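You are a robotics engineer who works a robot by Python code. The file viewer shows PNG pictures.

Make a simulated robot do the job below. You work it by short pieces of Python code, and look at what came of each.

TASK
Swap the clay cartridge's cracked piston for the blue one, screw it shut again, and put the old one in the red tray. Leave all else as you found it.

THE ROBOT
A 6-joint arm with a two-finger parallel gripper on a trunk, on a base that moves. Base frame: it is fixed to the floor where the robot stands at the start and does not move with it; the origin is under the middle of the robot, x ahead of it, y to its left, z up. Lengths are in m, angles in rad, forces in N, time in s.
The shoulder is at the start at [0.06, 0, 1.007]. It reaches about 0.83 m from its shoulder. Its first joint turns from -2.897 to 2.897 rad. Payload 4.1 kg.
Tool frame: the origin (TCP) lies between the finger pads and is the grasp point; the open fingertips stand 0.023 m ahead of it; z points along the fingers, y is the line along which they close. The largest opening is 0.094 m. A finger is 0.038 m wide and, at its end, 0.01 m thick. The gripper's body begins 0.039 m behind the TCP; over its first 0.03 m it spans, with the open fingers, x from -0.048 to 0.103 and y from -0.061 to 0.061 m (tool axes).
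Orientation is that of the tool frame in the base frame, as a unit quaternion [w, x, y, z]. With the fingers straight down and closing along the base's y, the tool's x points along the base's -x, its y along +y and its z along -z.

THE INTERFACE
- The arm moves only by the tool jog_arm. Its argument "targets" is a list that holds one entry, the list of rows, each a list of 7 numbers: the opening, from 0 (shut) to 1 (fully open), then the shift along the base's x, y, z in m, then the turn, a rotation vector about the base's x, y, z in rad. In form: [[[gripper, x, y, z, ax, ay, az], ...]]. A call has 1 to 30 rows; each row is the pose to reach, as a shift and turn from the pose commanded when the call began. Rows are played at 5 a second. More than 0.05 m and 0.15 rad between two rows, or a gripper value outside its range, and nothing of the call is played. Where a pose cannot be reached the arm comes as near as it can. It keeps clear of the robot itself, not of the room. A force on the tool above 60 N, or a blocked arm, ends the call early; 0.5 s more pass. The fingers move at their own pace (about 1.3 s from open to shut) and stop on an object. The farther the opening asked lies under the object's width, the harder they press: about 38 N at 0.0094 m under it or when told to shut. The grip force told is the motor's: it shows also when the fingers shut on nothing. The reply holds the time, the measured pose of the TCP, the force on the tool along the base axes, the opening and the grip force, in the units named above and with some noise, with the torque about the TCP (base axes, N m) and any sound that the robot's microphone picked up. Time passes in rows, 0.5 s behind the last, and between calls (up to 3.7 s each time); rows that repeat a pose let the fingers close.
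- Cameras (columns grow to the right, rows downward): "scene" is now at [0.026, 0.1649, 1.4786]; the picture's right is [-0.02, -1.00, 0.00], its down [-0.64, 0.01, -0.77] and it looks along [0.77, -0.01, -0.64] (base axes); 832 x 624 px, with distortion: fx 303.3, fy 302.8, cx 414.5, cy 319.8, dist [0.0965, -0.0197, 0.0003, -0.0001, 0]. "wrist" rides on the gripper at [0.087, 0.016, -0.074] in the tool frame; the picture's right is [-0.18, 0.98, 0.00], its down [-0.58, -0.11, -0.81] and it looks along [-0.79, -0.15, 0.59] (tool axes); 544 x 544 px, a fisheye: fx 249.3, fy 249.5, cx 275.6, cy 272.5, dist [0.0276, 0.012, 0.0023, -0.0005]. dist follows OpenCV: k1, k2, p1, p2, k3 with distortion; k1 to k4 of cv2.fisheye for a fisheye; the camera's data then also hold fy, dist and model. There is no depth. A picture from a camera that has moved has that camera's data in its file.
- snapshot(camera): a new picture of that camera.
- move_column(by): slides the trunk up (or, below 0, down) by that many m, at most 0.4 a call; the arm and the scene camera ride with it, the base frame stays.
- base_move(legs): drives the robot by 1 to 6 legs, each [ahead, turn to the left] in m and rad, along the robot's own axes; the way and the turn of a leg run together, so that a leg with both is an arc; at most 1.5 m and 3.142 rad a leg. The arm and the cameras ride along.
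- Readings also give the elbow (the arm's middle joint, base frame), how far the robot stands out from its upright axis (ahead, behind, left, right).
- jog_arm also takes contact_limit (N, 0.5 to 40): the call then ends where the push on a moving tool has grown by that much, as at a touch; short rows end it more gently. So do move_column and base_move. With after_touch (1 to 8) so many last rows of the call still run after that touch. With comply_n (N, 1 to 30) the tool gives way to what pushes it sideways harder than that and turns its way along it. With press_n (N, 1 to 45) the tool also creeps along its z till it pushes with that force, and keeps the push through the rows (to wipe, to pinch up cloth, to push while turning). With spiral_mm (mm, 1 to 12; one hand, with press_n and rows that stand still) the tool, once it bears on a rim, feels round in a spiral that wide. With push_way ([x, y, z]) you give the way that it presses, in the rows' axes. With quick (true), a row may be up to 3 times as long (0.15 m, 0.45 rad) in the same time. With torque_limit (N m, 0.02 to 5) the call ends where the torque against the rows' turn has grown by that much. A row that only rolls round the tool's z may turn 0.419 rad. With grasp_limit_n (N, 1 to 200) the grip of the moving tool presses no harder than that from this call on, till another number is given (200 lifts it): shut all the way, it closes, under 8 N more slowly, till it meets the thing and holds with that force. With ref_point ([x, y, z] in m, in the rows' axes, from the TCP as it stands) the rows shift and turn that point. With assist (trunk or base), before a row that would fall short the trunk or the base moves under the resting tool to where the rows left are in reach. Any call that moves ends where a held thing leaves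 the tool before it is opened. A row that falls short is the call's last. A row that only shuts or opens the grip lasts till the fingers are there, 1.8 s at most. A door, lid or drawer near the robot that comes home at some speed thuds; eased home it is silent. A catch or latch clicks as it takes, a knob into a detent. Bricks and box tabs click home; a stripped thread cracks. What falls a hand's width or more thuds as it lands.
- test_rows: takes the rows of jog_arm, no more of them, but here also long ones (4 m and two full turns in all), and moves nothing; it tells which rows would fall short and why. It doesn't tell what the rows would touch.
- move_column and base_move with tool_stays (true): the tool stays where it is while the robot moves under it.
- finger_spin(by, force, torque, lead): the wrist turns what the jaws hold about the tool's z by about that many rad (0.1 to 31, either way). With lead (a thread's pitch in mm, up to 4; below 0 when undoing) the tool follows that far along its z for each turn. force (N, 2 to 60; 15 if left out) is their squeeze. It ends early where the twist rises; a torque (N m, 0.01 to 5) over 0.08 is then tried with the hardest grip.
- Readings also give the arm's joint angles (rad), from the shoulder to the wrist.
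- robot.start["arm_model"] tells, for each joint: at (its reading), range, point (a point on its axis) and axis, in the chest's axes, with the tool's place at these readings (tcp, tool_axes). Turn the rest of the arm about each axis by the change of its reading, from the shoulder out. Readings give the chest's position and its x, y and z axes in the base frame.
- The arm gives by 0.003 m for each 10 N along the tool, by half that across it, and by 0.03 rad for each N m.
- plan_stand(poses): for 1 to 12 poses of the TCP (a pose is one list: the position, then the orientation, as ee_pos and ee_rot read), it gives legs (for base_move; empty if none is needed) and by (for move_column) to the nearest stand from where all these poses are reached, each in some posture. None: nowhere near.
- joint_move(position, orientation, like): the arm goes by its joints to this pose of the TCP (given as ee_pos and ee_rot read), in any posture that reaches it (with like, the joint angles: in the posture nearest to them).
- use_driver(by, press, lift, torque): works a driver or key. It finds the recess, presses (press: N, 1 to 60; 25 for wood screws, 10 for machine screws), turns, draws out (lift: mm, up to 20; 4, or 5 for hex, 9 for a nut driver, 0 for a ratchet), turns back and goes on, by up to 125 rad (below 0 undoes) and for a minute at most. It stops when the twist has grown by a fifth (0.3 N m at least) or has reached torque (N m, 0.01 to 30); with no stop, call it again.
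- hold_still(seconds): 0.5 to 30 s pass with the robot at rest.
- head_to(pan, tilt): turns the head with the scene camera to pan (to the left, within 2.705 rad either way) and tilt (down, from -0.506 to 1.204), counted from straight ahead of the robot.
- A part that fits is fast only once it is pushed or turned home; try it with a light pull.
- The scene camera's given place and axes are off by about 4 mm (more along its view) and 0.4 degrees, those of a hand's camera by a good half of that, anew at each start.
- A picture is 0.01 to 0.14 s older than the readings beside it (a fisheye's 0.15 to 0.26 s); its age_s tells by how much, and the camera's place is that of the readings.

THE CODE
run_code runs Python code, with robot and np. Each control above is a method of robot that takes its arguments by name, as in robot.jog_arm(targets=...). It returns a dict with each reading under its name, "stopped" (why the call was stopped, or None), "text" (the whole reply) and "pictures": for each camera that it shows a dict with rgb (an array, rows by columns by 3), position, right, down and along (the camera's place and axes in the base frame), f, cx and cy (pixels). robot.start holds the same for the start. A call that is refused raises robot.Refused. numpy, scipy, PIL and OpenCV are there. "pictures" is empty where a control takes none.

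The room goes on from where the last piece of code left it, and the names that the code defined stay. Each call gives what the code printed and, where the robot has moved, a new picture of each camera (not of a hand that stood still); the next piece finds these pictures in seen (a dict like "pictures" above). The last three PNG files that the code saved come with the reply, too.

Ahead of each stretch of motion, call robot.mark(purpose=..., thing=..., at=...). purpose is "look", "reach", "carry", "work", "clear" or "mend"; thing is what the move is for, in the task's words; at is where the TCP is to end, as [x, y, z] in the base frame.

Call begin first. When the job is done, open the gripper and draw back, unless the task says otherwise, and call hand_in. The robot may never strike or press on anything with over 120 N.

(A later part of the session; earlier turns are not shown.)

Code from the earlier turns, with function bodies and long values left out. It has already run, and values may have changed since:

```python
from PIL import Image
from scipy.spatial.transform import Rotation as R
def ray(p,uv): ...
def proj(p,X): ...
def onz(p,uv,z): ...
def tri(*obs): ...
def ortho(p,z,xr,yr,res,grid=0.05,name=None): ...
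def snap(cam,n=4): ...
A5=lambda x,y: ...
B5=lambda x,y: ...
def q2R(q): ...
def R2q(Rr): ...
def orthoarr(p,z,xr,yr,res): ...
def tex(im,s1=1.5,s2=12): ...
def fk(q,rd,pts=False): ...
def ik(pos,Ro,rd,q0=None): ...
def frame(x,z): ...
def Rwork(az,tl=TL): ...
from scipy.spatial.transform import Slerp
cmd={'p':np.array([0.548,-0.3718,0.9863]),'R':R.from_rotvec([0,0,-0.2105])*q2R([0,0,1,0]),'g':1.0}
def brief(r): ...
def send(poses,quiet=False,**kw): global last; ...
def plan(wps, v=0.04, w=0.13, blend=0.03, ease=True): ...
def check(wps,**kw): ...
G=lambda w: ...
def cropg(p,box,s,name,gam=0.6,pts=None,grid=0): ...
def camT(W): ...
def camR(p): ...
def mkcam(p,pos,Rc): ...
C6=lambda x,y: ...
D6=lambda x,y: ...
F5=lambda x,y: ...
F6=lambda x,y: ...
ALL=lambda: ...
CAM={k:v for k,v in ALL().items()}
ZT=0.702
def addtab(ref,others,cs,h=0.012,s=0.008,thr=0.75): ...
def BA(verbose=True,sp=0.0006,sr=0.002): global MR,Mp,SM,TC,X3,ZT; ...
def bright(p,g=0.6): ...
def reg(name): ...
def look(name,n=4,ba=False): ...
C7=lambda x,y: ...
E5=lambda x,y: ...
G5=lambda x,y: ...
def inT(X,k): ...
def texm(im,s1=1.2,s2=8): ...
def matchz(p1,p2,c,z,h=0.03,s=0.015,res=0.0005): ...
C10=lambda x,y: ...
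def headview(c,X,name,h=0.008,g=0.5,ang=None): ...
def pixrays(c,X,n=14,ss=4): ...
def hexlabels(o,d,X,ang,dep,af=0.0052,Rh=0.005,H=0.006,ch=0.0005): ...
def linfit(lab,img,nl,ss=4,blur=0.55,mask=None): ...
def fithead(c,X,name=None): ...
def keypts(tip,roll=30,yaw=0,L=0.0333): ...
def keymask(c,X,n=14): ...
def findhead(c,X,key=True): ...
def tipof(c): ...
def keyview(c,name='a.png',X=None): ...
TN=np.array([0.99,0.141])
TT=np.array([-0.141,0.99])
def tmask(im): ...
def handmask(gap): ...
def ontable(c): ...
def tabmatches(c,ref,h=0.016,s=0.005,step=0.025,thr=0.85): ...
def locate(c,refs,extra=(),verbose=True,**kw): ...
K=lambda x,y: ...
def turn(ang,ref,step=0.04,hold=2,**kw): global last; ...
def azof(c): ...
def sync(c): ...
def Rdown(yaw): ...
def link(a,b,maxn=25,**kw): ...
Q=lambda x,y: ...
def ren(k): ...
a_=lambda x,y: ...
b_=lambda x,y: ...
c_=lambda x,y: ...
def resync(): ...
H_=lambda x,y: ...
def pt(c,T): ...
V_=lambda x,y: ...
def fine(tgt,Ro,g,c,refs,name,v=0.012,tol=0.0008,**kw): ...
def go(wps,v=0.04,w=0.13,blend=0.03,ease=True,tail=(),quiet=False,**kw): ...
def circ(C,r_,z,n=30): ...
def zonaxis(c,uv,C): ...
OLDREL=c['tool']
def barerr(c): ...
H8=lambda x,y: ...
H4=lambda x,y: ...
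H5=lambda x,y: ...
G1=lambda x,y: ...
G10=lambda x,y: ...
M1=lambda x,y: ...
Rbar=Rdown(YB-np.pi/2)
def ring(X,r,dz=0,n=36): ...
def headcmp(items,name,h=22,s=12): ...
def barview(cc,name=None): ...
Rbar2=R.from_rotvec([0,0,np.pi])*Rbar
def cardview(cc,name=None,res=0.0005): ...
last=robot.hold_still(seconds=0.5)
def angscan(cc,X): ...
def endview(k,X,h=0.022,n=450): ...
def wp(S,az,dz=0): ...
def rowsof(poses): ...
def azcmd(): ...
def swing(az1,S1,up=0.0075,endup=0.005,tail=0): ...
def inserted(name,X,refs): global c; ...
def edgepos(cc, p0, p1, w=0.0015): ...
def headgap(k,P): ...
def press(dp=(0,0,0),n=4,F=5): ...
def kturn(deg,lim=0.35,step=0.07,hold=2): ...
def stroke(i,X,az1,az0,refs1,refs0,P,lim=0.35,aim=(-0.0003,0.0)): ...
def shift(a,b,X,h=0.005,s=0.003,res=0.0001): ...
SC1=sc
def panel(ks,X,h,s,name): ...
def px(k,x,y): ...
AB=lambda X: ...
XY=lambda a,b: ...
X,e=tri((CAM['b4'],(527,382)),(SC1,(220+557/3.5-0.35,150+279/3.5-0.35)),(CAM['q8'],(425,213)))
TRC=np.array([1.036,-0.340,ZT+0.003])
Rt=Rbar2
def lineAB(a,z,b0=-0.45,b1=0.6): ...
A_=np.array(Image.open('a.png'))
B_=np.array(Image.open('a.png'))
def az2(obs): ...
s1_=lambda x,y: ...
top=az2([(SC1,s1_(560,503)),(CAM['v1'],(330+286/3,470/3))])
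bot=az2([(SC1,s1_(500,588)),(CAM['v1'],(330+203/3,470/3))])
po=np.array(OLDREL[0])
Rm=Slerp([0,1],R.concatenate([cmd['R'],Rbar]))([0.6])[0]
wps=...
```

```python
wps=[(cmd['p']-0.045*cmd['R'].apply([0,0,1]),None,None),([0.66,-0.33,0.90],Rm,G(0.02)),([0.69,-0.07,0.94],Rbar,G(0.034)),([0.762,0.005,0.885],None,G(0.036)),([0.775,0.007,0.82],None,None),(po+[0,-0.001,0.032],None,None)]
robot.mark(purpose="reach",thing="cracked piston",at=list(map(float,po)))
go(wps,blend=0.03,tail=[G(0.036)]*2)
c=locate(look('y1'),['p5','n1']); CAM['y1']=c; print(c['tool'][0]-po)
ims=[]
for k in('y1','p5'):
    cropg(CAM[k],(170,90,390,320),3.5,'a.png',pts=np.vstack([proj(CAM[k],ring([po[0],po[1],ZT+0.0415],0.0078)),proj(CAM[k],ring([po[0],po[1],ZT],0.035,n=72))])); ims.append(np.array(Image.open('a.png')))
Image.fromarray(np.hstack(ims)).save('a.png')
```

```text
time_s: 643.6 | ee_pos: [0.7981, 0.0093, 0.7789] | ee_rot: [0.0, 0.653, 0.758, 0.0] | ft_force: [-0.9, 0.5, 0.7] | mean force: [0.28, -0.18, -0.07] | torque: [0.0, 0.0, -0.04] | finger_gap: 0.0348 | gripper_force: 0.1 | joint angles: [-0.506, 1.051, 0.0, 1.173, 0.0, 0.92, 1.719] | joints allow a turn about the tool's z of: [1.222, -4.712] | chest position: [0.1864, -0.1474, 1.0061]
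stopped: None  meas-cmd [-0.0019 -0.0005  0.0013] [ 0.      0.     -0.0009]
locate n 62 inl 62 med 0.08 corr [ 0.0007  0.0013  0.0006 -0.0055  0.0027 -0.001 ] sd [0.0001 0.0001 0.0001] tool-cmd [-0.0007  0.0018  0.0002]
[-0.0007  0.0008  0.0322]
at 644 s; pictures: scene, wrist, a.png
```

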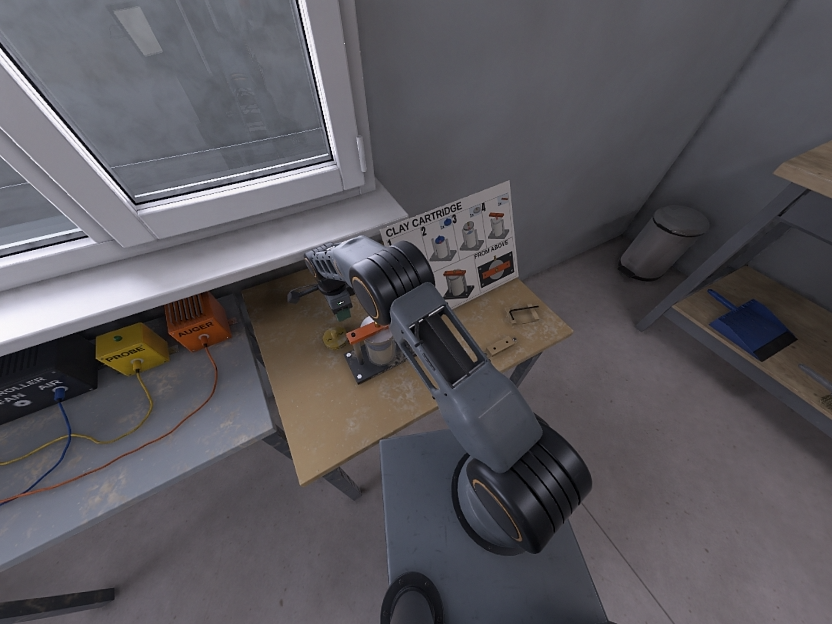

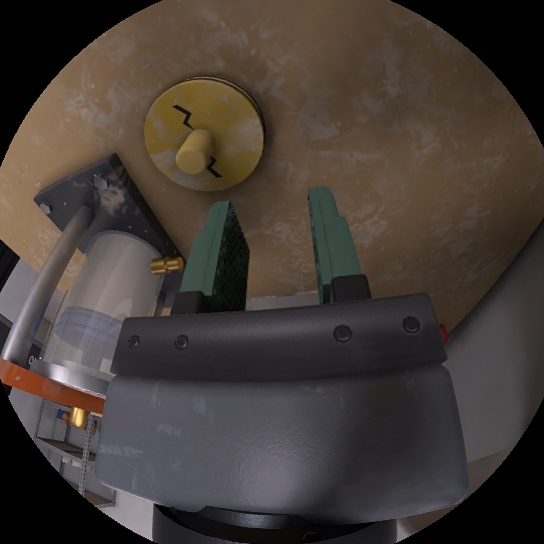

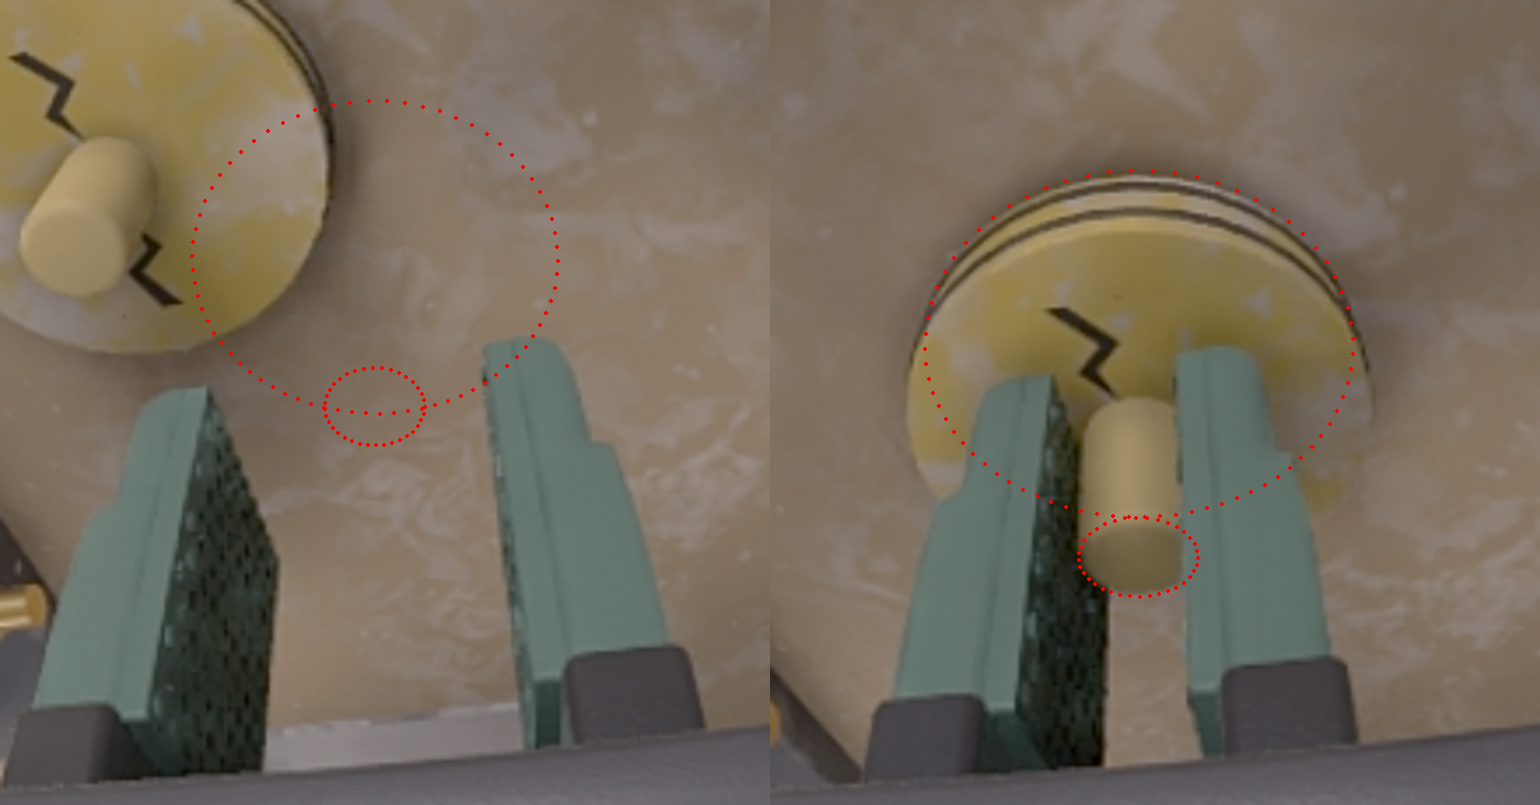

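```python
print(last['text'])
print(onz(c,(170+74/3.5-0.36,90+248/3.5-0.36),ZT+0.0415))
last=robot.hold_still(seconds=0.5); brief(last)
c=locate(look('y2'),['p5','n1','y1']); CAM['y2']=c; print(c['tool'][0])
pn=onz(CAM['y1'],(170+74/3.5-0.36,90+248/3.5-0.36),ZT+0.0415); print(pn,AB(pn),np.linalg.norm((pn-po)[:2]))
cropg(c,(120,50,340,280),4,'a.png',pts=np.vstack([proj(c,ring(pn,0.0078)),proj(c,ring([pn[0],pn[1],ZT],0.035,n=72))]))
SC2=snap('scene'); ims=[]
for s_ in(SC1,SC2):
    cropg(s_,(290,260,580,410),4,'b.png',gam=0.8); ims.append(np.array(Image.open('b.png')))
Image.fromarray(np.vstack(ims)).save('b.png')
```

```text
time_s: 643.6
ee_pos: [0.7981, 0.0093, 0.7789]
ee_rot: [0.0, 0.653, 0.758, 0.0]
ft_force: [-0.9, 0.5, 0.7]
mean force: [0.28, -0.18, -0.07]
torque: [0.0, 0.0, -0.04]
finger_gap: 0.0348
gripper_force: 0.1
joint angles: [-0.506, 1.051, 0.0, 1.173, 0.0, 0.92, 1.719]
elbow: [0.5207, -0.0734, 1.1307]
joints allow a turn about the tool's z of: [1.222, -4.712]
trunk travel left (down, up): [-0.437, 0.153]
robot x, y, heading: [0.1829, -0.145, -0.213]
stands out: [0.621, 0.26, 0.395, 0.268]
chest position: [0.1864, -0.1474, 1.0061]
chest axes: [[0.9779, -0.209, 0.0001], [0.209, 0.9779, 0.0], [-0.0001, 0.0001, 1.0]]
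head pan, tilt: [-0.152, 0.948]
[0.7595 0.0425 0.7409]
time_s: 644.2 | ee_pos: [0.7981, 0.0096, 0.7785] | ee_rot: [0.0, 0.653, 0.758, 0.0] | ft_force: [-0.3, 0.0, 0.0] | mean force: [0.4, 0.37, -0.06] | torque: [0.01, -0.01, -0.01] | finger_gap: 0.0348 | gripper_force: 0.0 | joint angles: [-0.506, 1.051, 0.0, 1.173, 0.0, 0.918, 1.719] | chest position: [0.1865, -0.1474, 1.0061]
locate n 113 inl 113 med 0.05 corr [ 0.001   0.0014  0.0002 -0.0053  0.002  -0.001 ] sd [0. 0. 0.] tool-cmd [-0.0007  0.002  -0.0003]
[0.7993 0.0118 0.7773]
[0.7595 0.0425 0.7409] [ 0.7579 -0.065 ] 0.051451777867727255
at 644 s; pictures: scene, wrist, a.png, b.png
```

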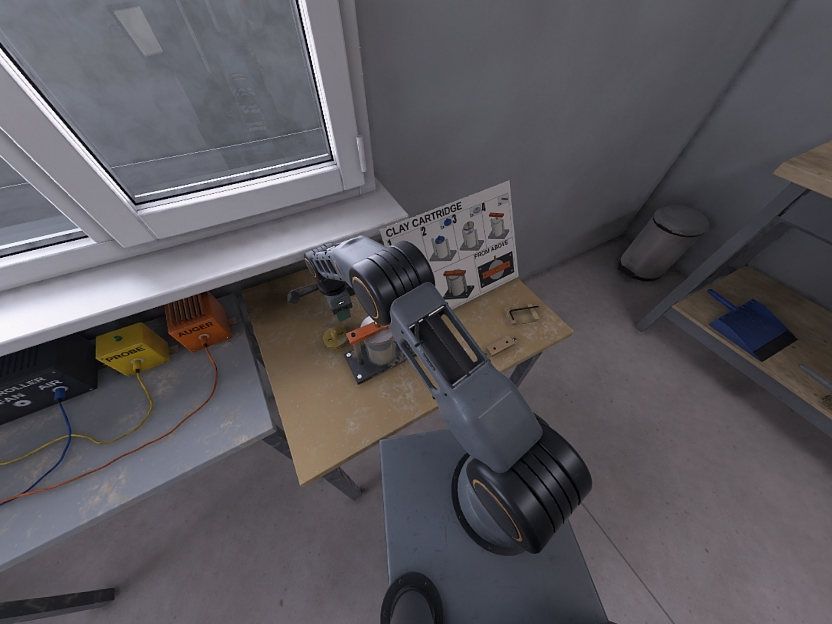

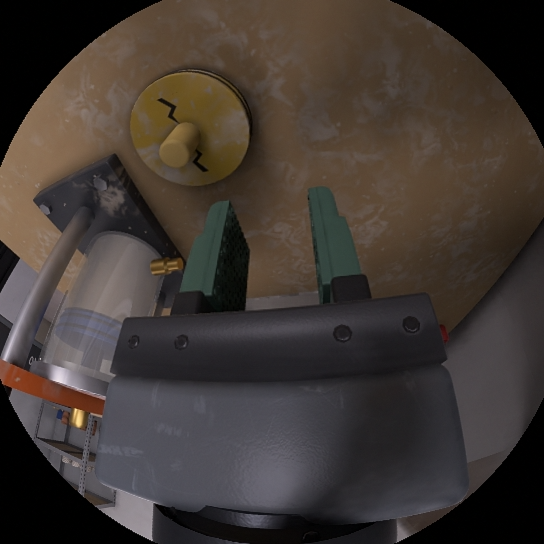

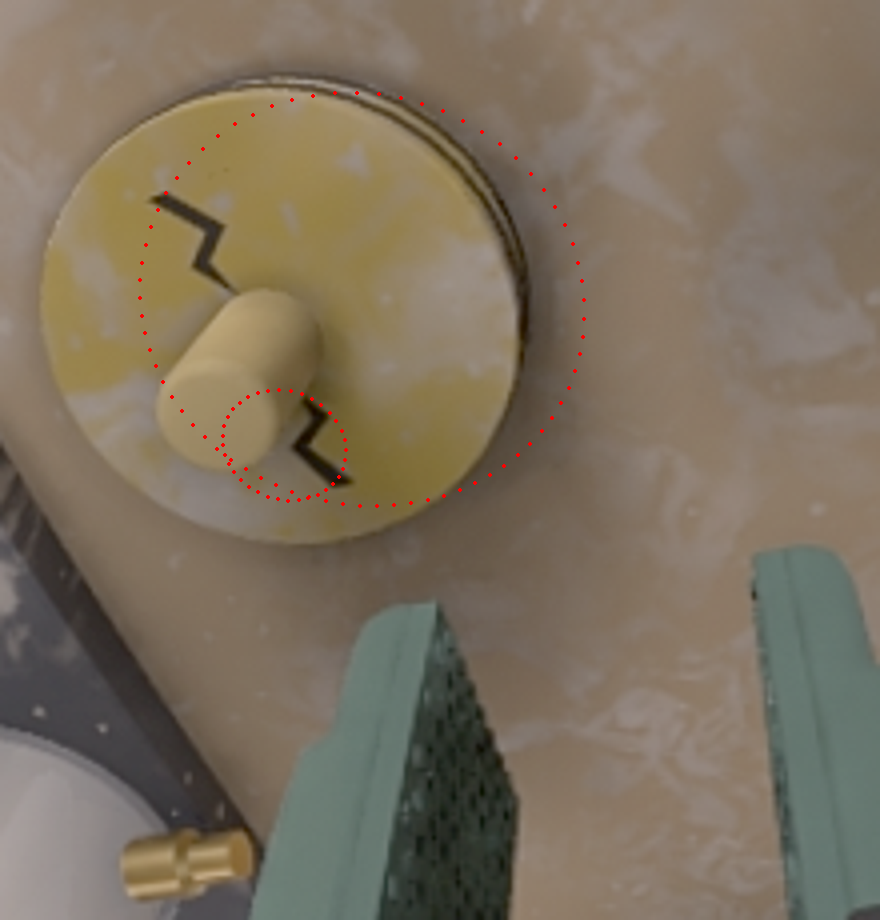

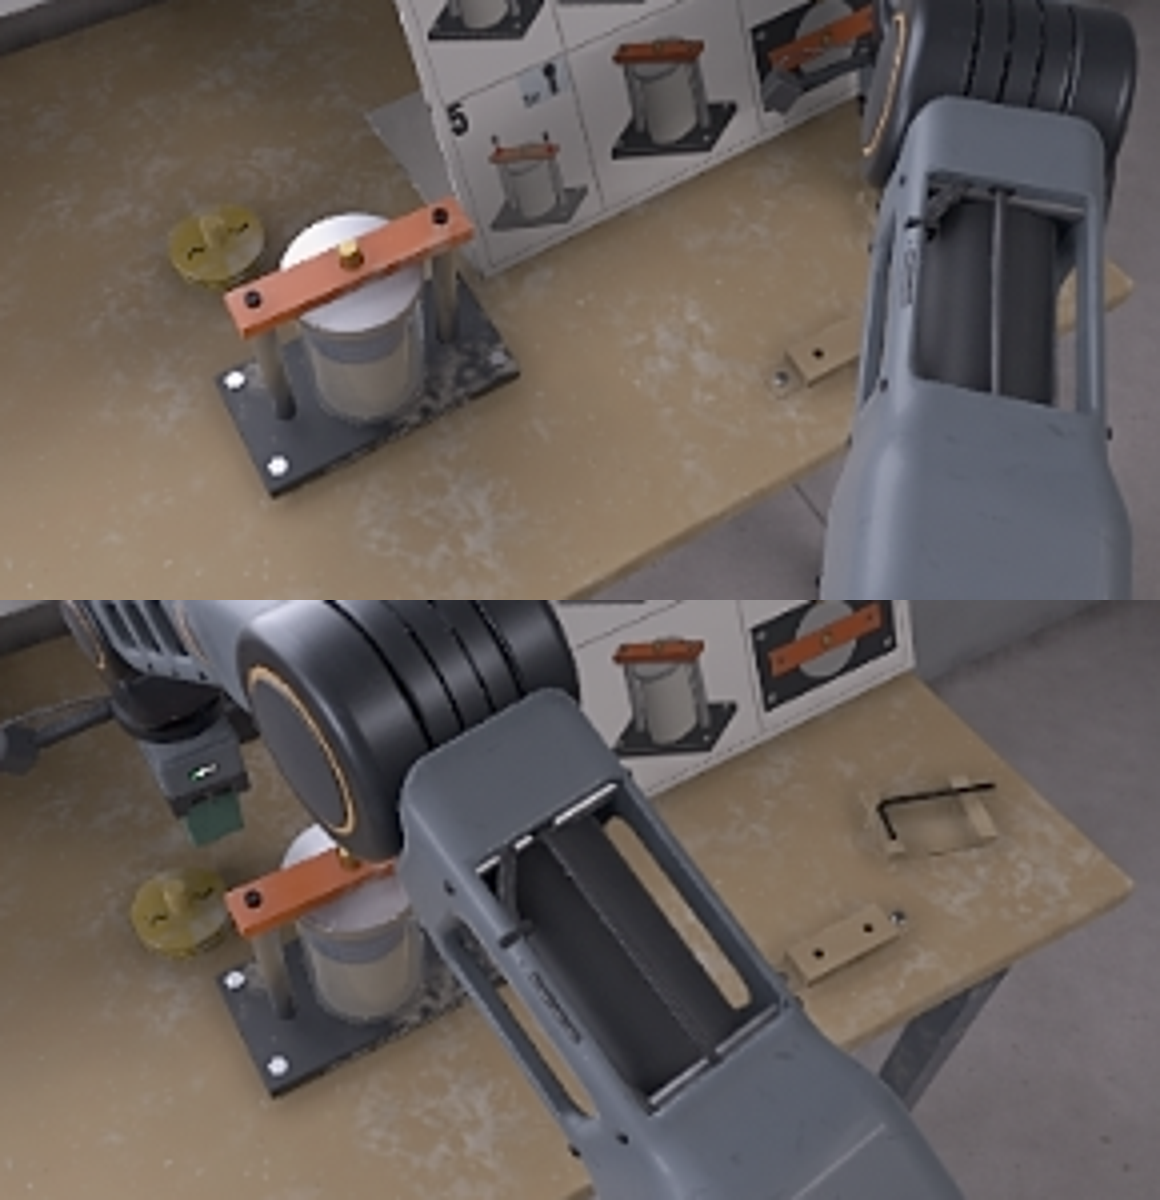

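```python
pn=onz(c,(120+217/4-0.375,50+415/4-0.375),ZT+0.0415); print(pn,AB(pn))
last=robot.hold_still(seconds=0.5)
c=locate(look('y3'),['p5','n1','y2']); CAM['y3']=c
cropg(c,(120,50,340,280),4,'a.png',pts=np.vstack([proj(c,ring(pn,0.0078)),proj(c,ring([pn[0],pn[1],ZT],0.035,n=72))]))
print([ (k,AB(X3[k])) for k in('barLB','barLF','fit')])
```

```text
[0.7522 0.048  0.7409] [ 0.7515 -0.0585]
locate n 115 inl 115 med 0.06 corr [ 0.001   0.0015  0.0003 -0.0053  0.0019 -0.0011] sd [0. 0. 0.] tool-cmd [-0.0008  0.002  -0.0002]
[('barLB', array([ 0.6523, -0.0779])), ('barLF', array([ 0.6243, -0.0782])), ('fit', array([ 0.6389, -0.1542]))]
at 645 s; pictures: scene, wrist, a.png
```

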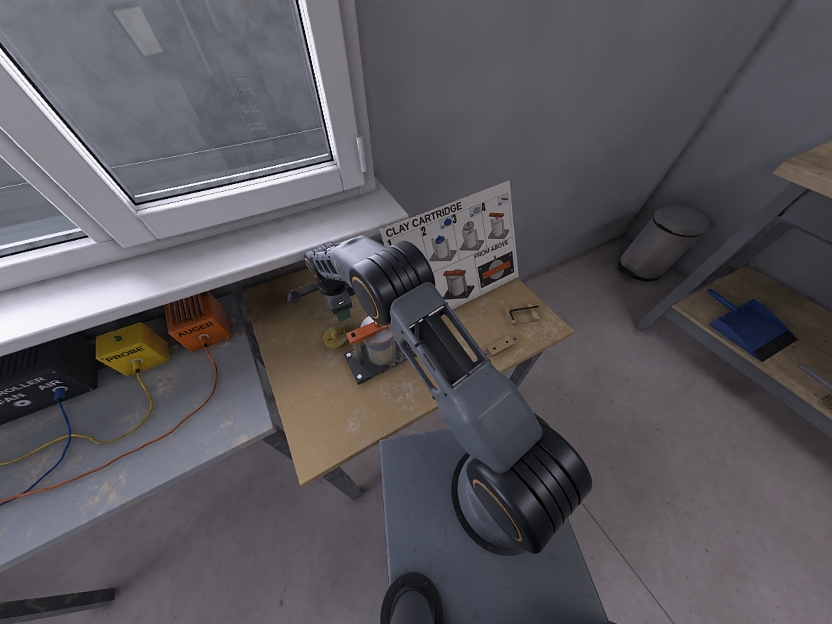

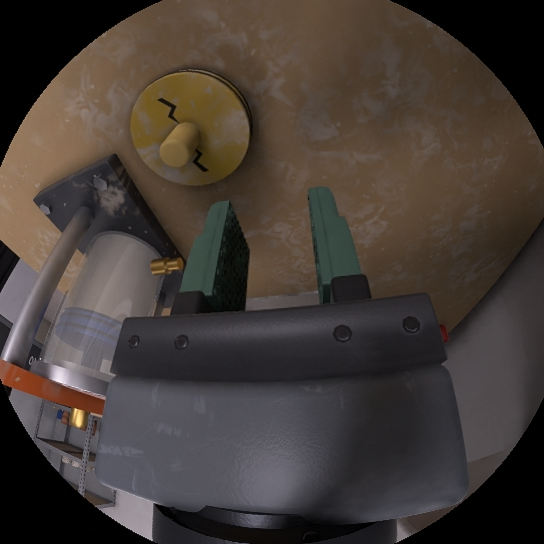

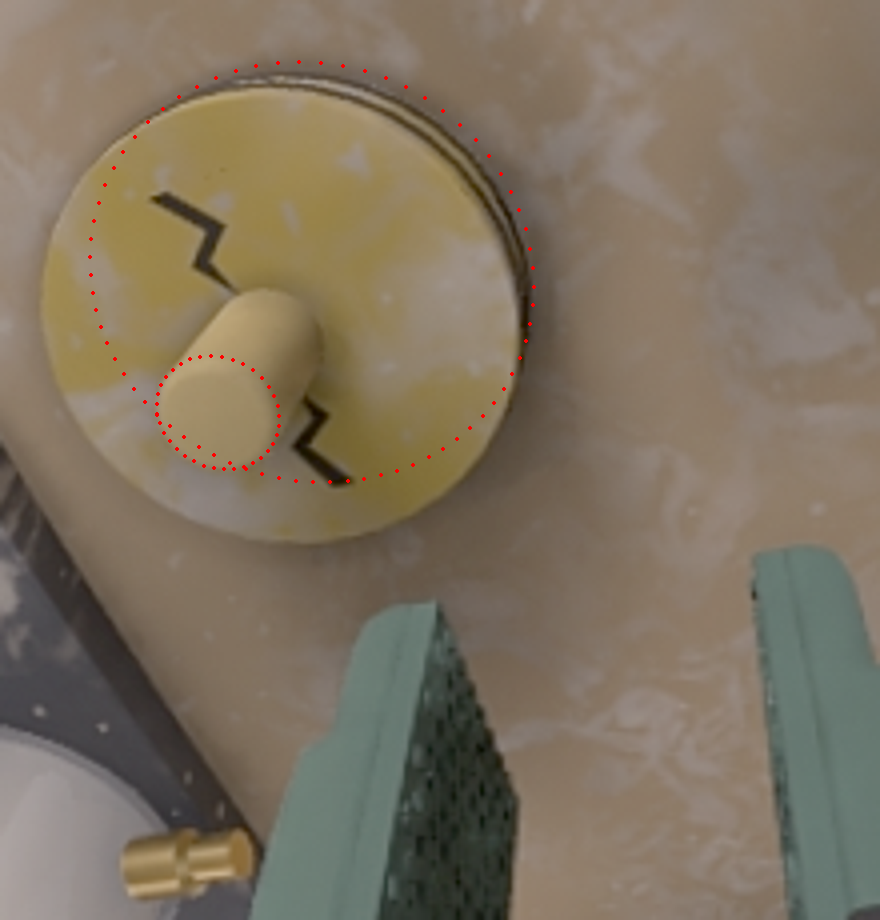

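```python
off=c['tool'][0]-cmd['p']; off[2]=0
pg=np.array([pn[0],pn[1],0.7458])-0.7*off
robot.mark(purpose="reach",thing="cracked piston",at=list(map(float,pg)))
go([(pg+[0,0,0.034],None,None),(pg,None,G(0.030))],v=0.025,blend=0.01,tail=[G(0.030)])
c=look('y4')
cropg(c,(170,90,390,320),3.5,'a.png')
```

```text
time_s: 646.3 | ee_pos: [0.7531, 0.0474, 0.7453] | ee_rot: [0.001, 0.653, 0.758, 0.0] | ft_force: [0.0, 0.6, 0.0] | torque: [0.02, 0.0, -0.05] | finger_gap: 0.0301 | gripper_force: 0.1 | joint angles: [-0.599, 1.021, 0.0, 1.346, -0.003, 0.773, 1.815] | joints allow a turn about the tool's z of: [1.047, -4.712] | chest position: [0.1866, -0.1473, 1.0061]
stopped: None  meas-cmd [ 0.0003  0.0008 -0.0005] [-0.0013 -0.0015 -0.0009]
at 646 s; pictures: scene, wrist, a.png
```

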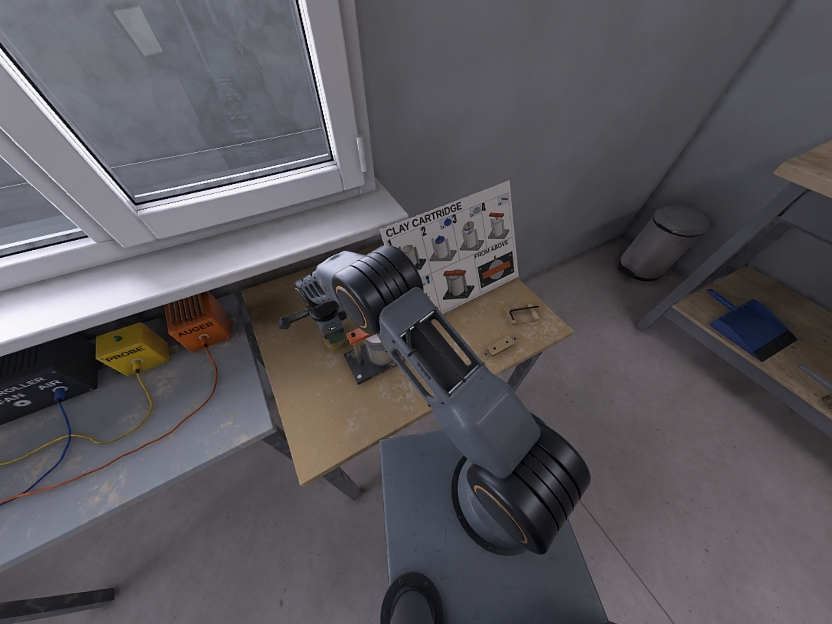

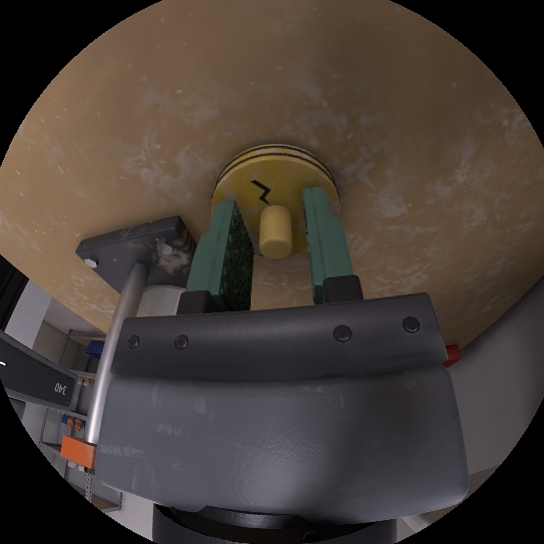

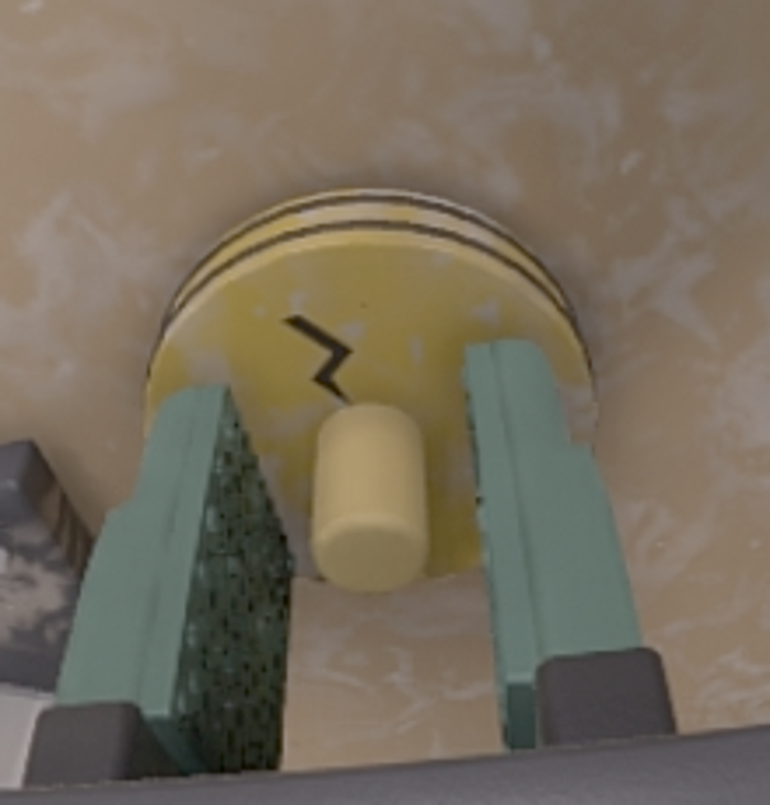

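```python
r=send([(cmd['p'],cmd['R'],G(0.004))]*2,grasp_limit_n=22)
assert 0.012<r['finger_gap']<0.017
hd=-0.2105; Rz=lambda a:R.from_rotvec([0,0,a])
pc=np.array([0.1865,-0.1474,0])+Rz(hd).apply([0.36,0.14,1.07])
Rc=Rz(np.radians(105))*Rbar
wps=[(cmd['p']+[0,0,0.05],Rz(0.12)*Rbar,None),([0.745,0.045,0.945],Rz(0.8)*Rbar,None),(pc,Rc,None)]
check(wps)
robot.mark(purpose="carry",thing="cracked piston to the red tray",at=list(map(float,TRC+[0,0,0.047])))
r=go(wps)
print(r['text'])
def simlegs(legs,st):
    x,y,h=st; out=[]
    for d,t in legs:
        for i in range(50):
            h+=t/100; x+=d/50*np.cos(h); y+=d/50*np.sin(h); h+=t/100; out.append((x,y,h))
    return np.array(out)
ta=np.arctan2(TN[1],TN[0])
legs=[[-0.12,-np.pi/2-(hd-ta)],[0.74,0],[0.365*np.radians(145),np.radians(145)]]
for x,y,h in simlegs(legs,(0.1865,-0.1474,hd))[9::10]:
    print(AB([x,y]).round(3),round(np.degrees(h-ta)),'hand',AB(np.array([x,y,0])+Rz(h).apply([0.36,0.14,0])).round(3),'to corner',np.linalg.norm(AB([x,y])-[0.443,-0.682]).round(3))
```

```text
time_s: 647.7 | ee_pos: [0.7525, 0.0469, 0.7476] | ee_rot: [0.001, 0.653, 0.758, 0.0] | ft_force: [-1.8, -0.2, 0.0] | mean force: [-0.15, 0.09, 0.22] | torque: [0.01, 0.02, 0.02] | finger_gap: 0.015 | gripper_force: 22.3 | joint angles: [-0.599, 1.019, 0.0, 1.347, -0.003, 0.773, 1.815] | joints allow a turn about the tool's z of: [1.047, -4.712] | chest position: [0.1865, -0.1474, 1.0061]
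stopped: None  meas-cmd [-0.0003  0.0003  0.0018] [-0.0013 -0.0015 -0.0009]
[0.753 0.047 0.761] [-0.6   0.99  1.35  0.    0.8   1.77] 0.0
[0.753 0.047 0.792] [-0.6   0.93  1.37  0.    0.85  1.7 ] 0.0
[0.751 0.046 0.82 ] [-0.6   0.87  1.38  0.    0.89  1.58] 0.0
[0.75  0.046 0.848] [-0.6   0.81  1.39  0.    0.94  1.45] 0.0
[0.749 0.046 0.875] [-0.6   0.76  1.39  0.    0.99  1.33] 0.0
[0.747 0.045 0.903] [-0.6   0.72  1.38  0.    1.05  1.2 ] 0.0
[0.745 0.044 0.929] [-0.6   0.67  1.37  0.    1.1   1.08] 0.0
[0.734 0.037 0.951] [-0.59  0.61  1.42  0.    1.12  0.95] 0.0
[0.714 0.022 0.967] [-0.58  0.51  1.52  0.    1.11  0.81] 0.0
[0.692 0.006 0.982] [-0.57  0.42  1.62  0.    1.11  0.67] 0.0
[ 0.671 -0.01   0.997] [-0.55  0.32  1.71  0.    1.11  0.53] 0.0
[ 0.649 -0.026  1.012] [-0.53  0.23  1.79  0.    1.13  0.38] 0.0
[ 0.628 -0.041  1.028] [-0.51  0.14  1.86  0.    1.15  0.24] 0.0
[ 0.606 -0.057  1.043] [-0.49  0.05  1.92  0.    1.17  0.09] 0.0
[ 0.587 -0.071  1.056] [-0.46 -0.03  1.97  0.    1.21 -0.05] 0.0
[ 0.574 -0.081  1.065] [-0.45 -0.09  2.    0.    1.23 -0.14] 0.0
[ 0.568 -0.086  1.07 ] [-0.44 -0.11  2.01  0.    1.25 -0.19] 0.0
time_s: 651.7 | ee_pos: [0.5667, -0.0881, 1.0729] | ee_rot: [0.004, -0.203, 0.979, 0.001] | ft_force: [0.8, 0.7, -0.7] | torque: [0.0, 0.02, -0.01] | finger_gap: 0.015 | gripper_force: 22.1 | joint angles: [-0.428, -0.127, 0.0, 2.018, 0.0, 1.246, -0.192] | joints allow a turn about the tool's z of: [3.142, -2.793] | chest position: [0.1865, -0.1474, 1.0061]
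stopped: None  meas-cmd [-0.0011 -0.0024  0.0029] [ 0.0036 -0.0074 -0.0023]
time_s: 651.7
ee_pos: [0.5667, -0.0881, 1.0729]
ee_rot: [0.004, -0.203, 0.979, 0.001]
ft_force: [0.8, 0.7, -0.7]
torque: [0.0, 0.02, -0.01]
finger_gap: 0.015
gripper_force: 22.1
joint angles: [-0.428, -0.127, 0.0, 2.018, 0.0, 1.246, -0.192]
elbow: [0.2414, -0.1607, 1.3208]
joints allow a turn about the tool's z of: [3.142, -2.793]
trunk travel left (down, up): [-0.437, 0.153]
robot x, y, heading: [0.183, -0.145, -0.213]
stands out: [0.408, 0.26, 0.276, 0.268]
chest position: [0.1865, -0.1474, 1.0061]
chest axes: [[0.9779, -0.2089, 0.0], [0.2089, 0.9779, -0.0001], [0.0, 0.0001, 1.0]]
head pan, tilt: [-0.152, 0.948]
[ 0.143 -0.161] -34 hand [ 0.519 -0.247] to corner 0.601
[ 0.125 -0.146] -48 hand [ 0.469 -0.32 ] to corner 0.624
[ 0.111 -0.126] -62 hand [ 0.403 -0.378] to corner 0.648
[ 0.102 -0.104] -76 hand [ 0.325 -0.419] to corner 0.671
[ 0.099 -0.08 ] -90 hand [ 0.239 -0.44 ] to corner 0.693
[ 0.099 -0.228] -90 hand [ 0.239 -0.588] to corner 0.57
[ 0.099 -0.376] -90 hand [ 0.239 -0.736] to corner 0.46
[ 0.099 -0.524] -90 hand [ 0.239 -0.884] to corner 0.378
[ 0.099 -0.672] -90 hand [ 0.239 -1.032] to corner 0.344
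[ 0.099 -0.82 ] -90 hand [ 0.239 -1.18 ] to corner 0.37
[ 0.145 -0.997] -61 hand [ 0.442 -1.244] to corner 0.433
[ 0.271 -1.129] -32 hand [ 0.65  -1.201] to corner 0.479
[ 0.445 -1.184] -3 hand [ 0.812 -1.063] to corner 0.502
[ 0.624 -1.148] 26 hand [ 0.887 -0.864] to corner 0.5
[ 0.763 -1.029] 55 hand [ 0.855 -0.654] to corner 0.472
at 652 s; pictures: scene, wrist
```

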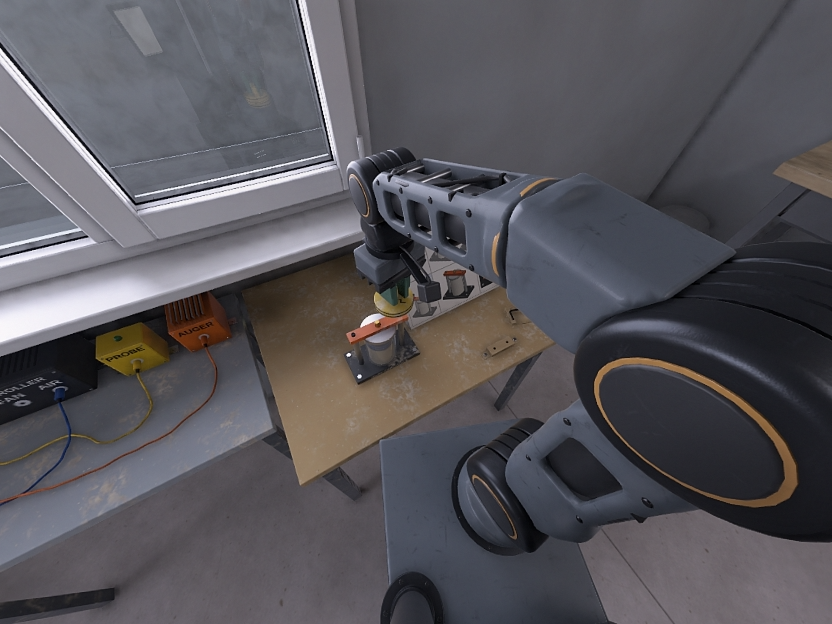

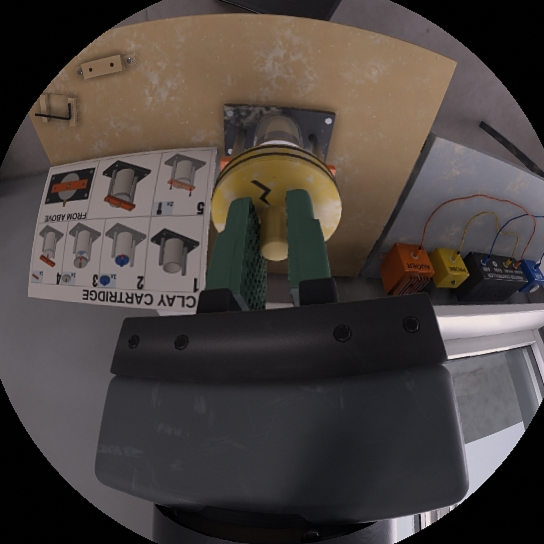

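```python
r=robot.base_move(legs=[[float(a),float(b)] for a,b in legs[:2]]); last=r; print(r['text'])
def stand(r=None):
    r=r or last; p=np.array(r['chest position']); ax=np.array(r['chest axes']); return p[0],p[1],np.arctan2(ax[0][1],ax[0][0])
st=stand(); print(AB(st[:2]),np.degrees(st[2]-ta))
def overlay(sc,name):
    pts=[np.linspace(np.r_[XY(*p[:2]),p[2]],np.r_[XY(*q[:2]),q[2]],30) for p,q in [((0.443,-0.682,ZT),(1.077,-0.682,ZT)),((0.443,-0.682,ZT),(0.443,0,ZT)),((1.087,-0.7,0),(1.087,-2,0)),((0.862,-0.359,0.9515),(1.075,-0.359,0.9515)),((0.862,-0.359,0.9515),(0.862,0.2,0.9515))]]+[ring(TRC,0.035)]
    P=np.vstack(pts); P=P[(P-sc['position'])@sc['along']>0.45*np.linalg.norm(P-sc['position'],axis=1)]
    cropg(sc,(0,0,832,624),1.8,name,gam=0.8,pts=proj(sc,P))
SC3=snap('scene'); overlay(SC3,'a.png')
```

```text
time_s: 658.5
ee_pos: [0.4371, -1.1235, 1.0713]
ee_rot: [0.002, 0.378, 0.926, -0.001]
ft_force: [-0.2, 0.7, -0.2]
torque: [0.0, 0.0, -0.01]
finger_gap: 0.015
gripper_force: 22.1
joint angles: [-0.428, -0.126, 0.0, 2.018, 0.0, 1.246, -0.19]
elbow: [0.2487, -0.8546, 1.319]
trunk travel left (down, up): [-0.437, 0.153]
robot x, y, heading: [0.2433, -0.7957, -1.398]
stands out: [0.409, 0.258, 0.276, 0.268]
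chest position: [0.2386, -0.7954, 1.0069]
chest axes: [[0.1773, -0.9842, -0.0003], [0.9842, 0.1773, -0.0001], [0.0002, -0.0003, 1.0]]
head pan, tilt: [-0.152, 0.948]
[ 0.1241 -0.8211] -87.89370010968982
at 659 s; pictures: scene, wrist, a.png
```

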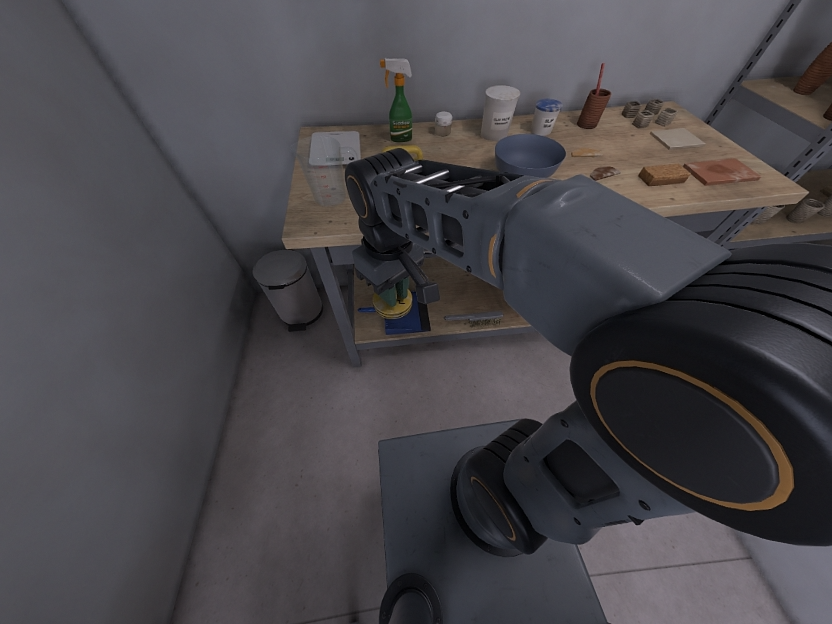

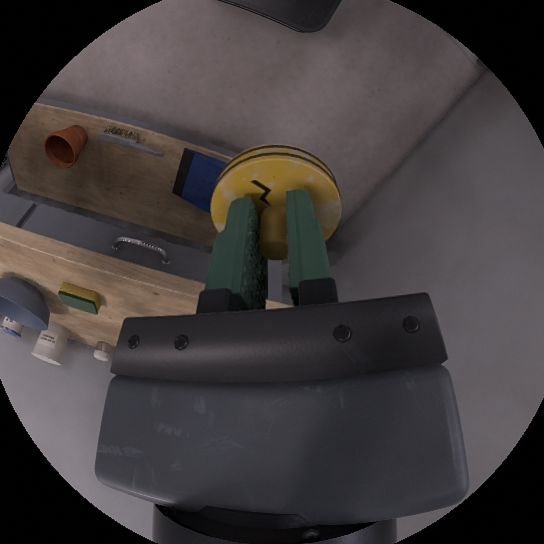

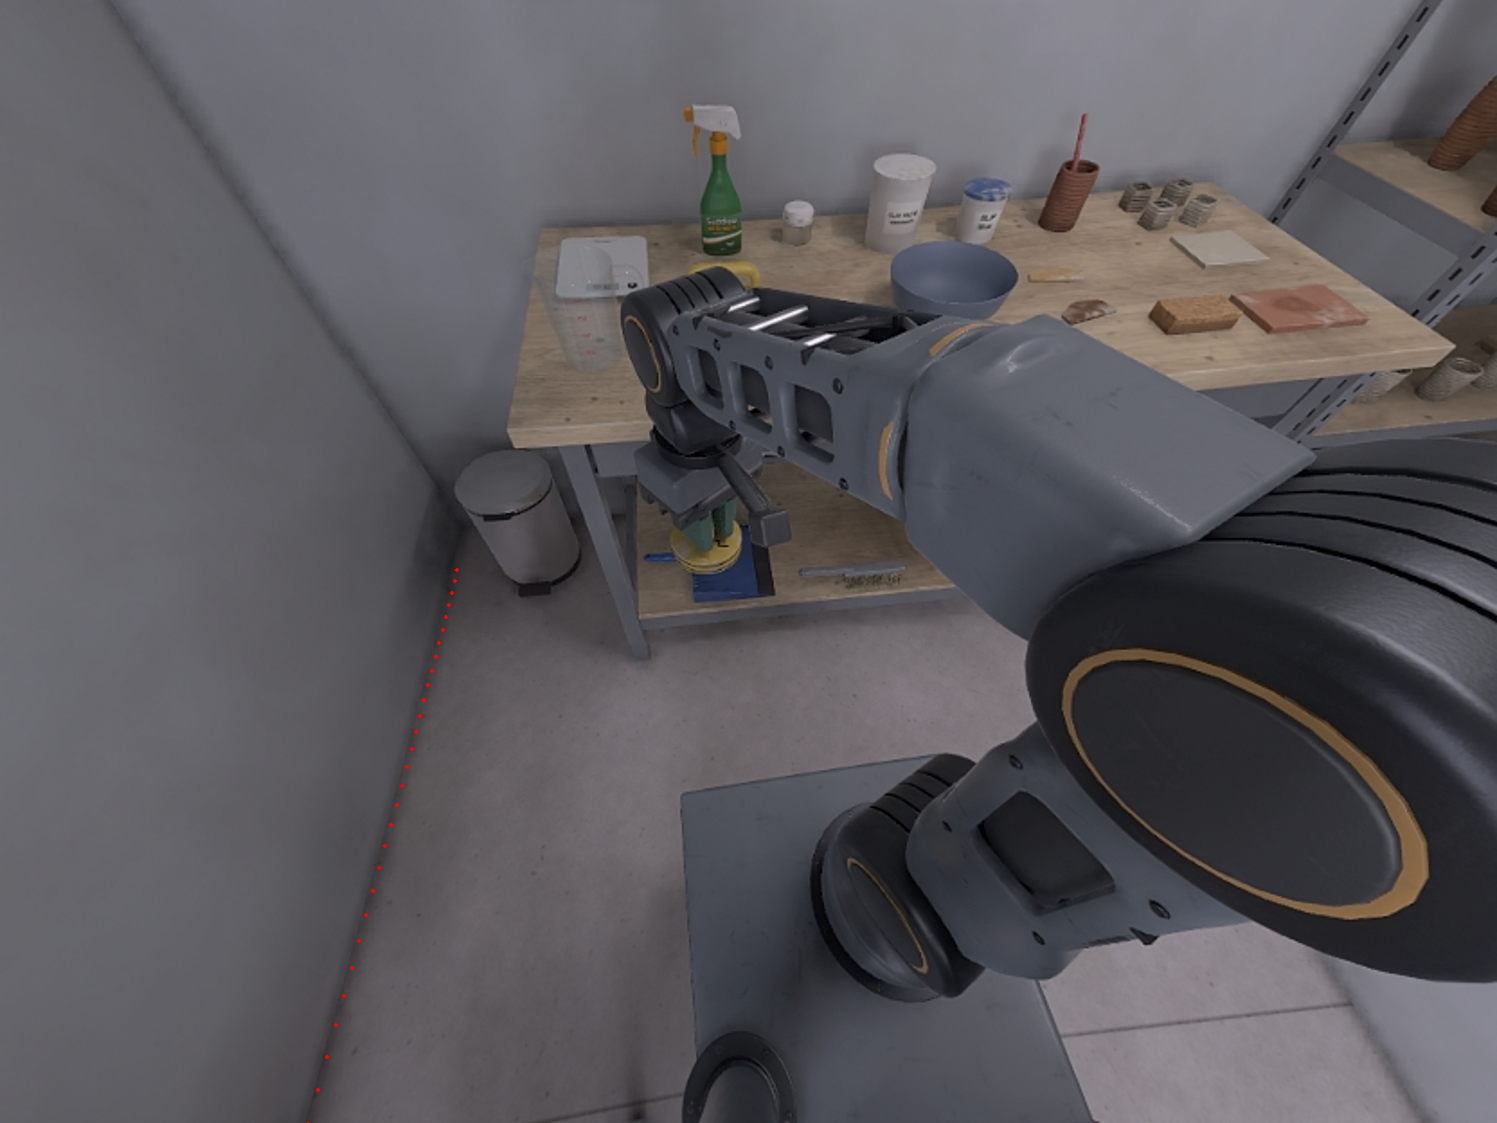

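```python
X,e=tri((SC3,(283,238)),(SC1,(772,171))); print('bench corner',X,AB(X),e)
t=np.radians(48)-(st[2]-ta); leg=[[float(0.354*t),float(t)]]
sim=simlegs(leg,st); print('min b',min(AB(s[:2])[1] for s in sim),'end',AB(sim[-1][:2]))
assert min(AB(s[:2])[1] for s in sim)-0.28>AB(X)[1]+0.04
r=robot.base_move(legs=leg); last=r; print(r['text'])
st=stand(); print(AB(st[:2]),np.degrees(st[2]-ta),'hand',AB(r['ee_pos']))
SC4=snap('scene'); overlay(SC4,'a.png')
```

```text
bench corner [ 0.8114 -1.5252  0.834 ] [ 0.5883 -1.6244] [array([1.53, 0.34]), array([-0.77, -0.92])]
min b -1.1620607516215886 end [ 0.7409 -1.045 ]
time_s: 664.8
ee_pos: [0.9272, -0.5139, 1.0717]
ee_rot: [-0.001, 0.751, -0.66, -0.002]
ft_force: [0.6, -0.4, -0.1]
torque: [0.05, -0.02, 0.0]
finger_gap: 0.015
gripper_force: 22.5
joint angles: [-0.428, -0.127, 0.0, 2.018, 0.0, 1.246, -0.192]
elbow: [0.9091, -0.8453, 1.3199]
trunk travel left (down, up): [-0.437, 0.153]
robot x, y, heading: [0.8742, -0.8939, 1.082]
stands out: [0.408, 0.261, 0.276, 0.268]
chest position: [0.879, -0.8958, 1.0056]
chest axes: [[0.4696, 0.8829, 0.0003], [-0.8829, 0.4696, 0.0], [-0.0002, -0.0003, 1.0]]
head pan, tilt: [-0.152, 0.948]
cut short: leg 1
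[ 0.7439 -1.0108] 53.88642884019794 hand [ 0.8455 -0.6395]
at 665 s; pictures: scene, wrist, a.png
```

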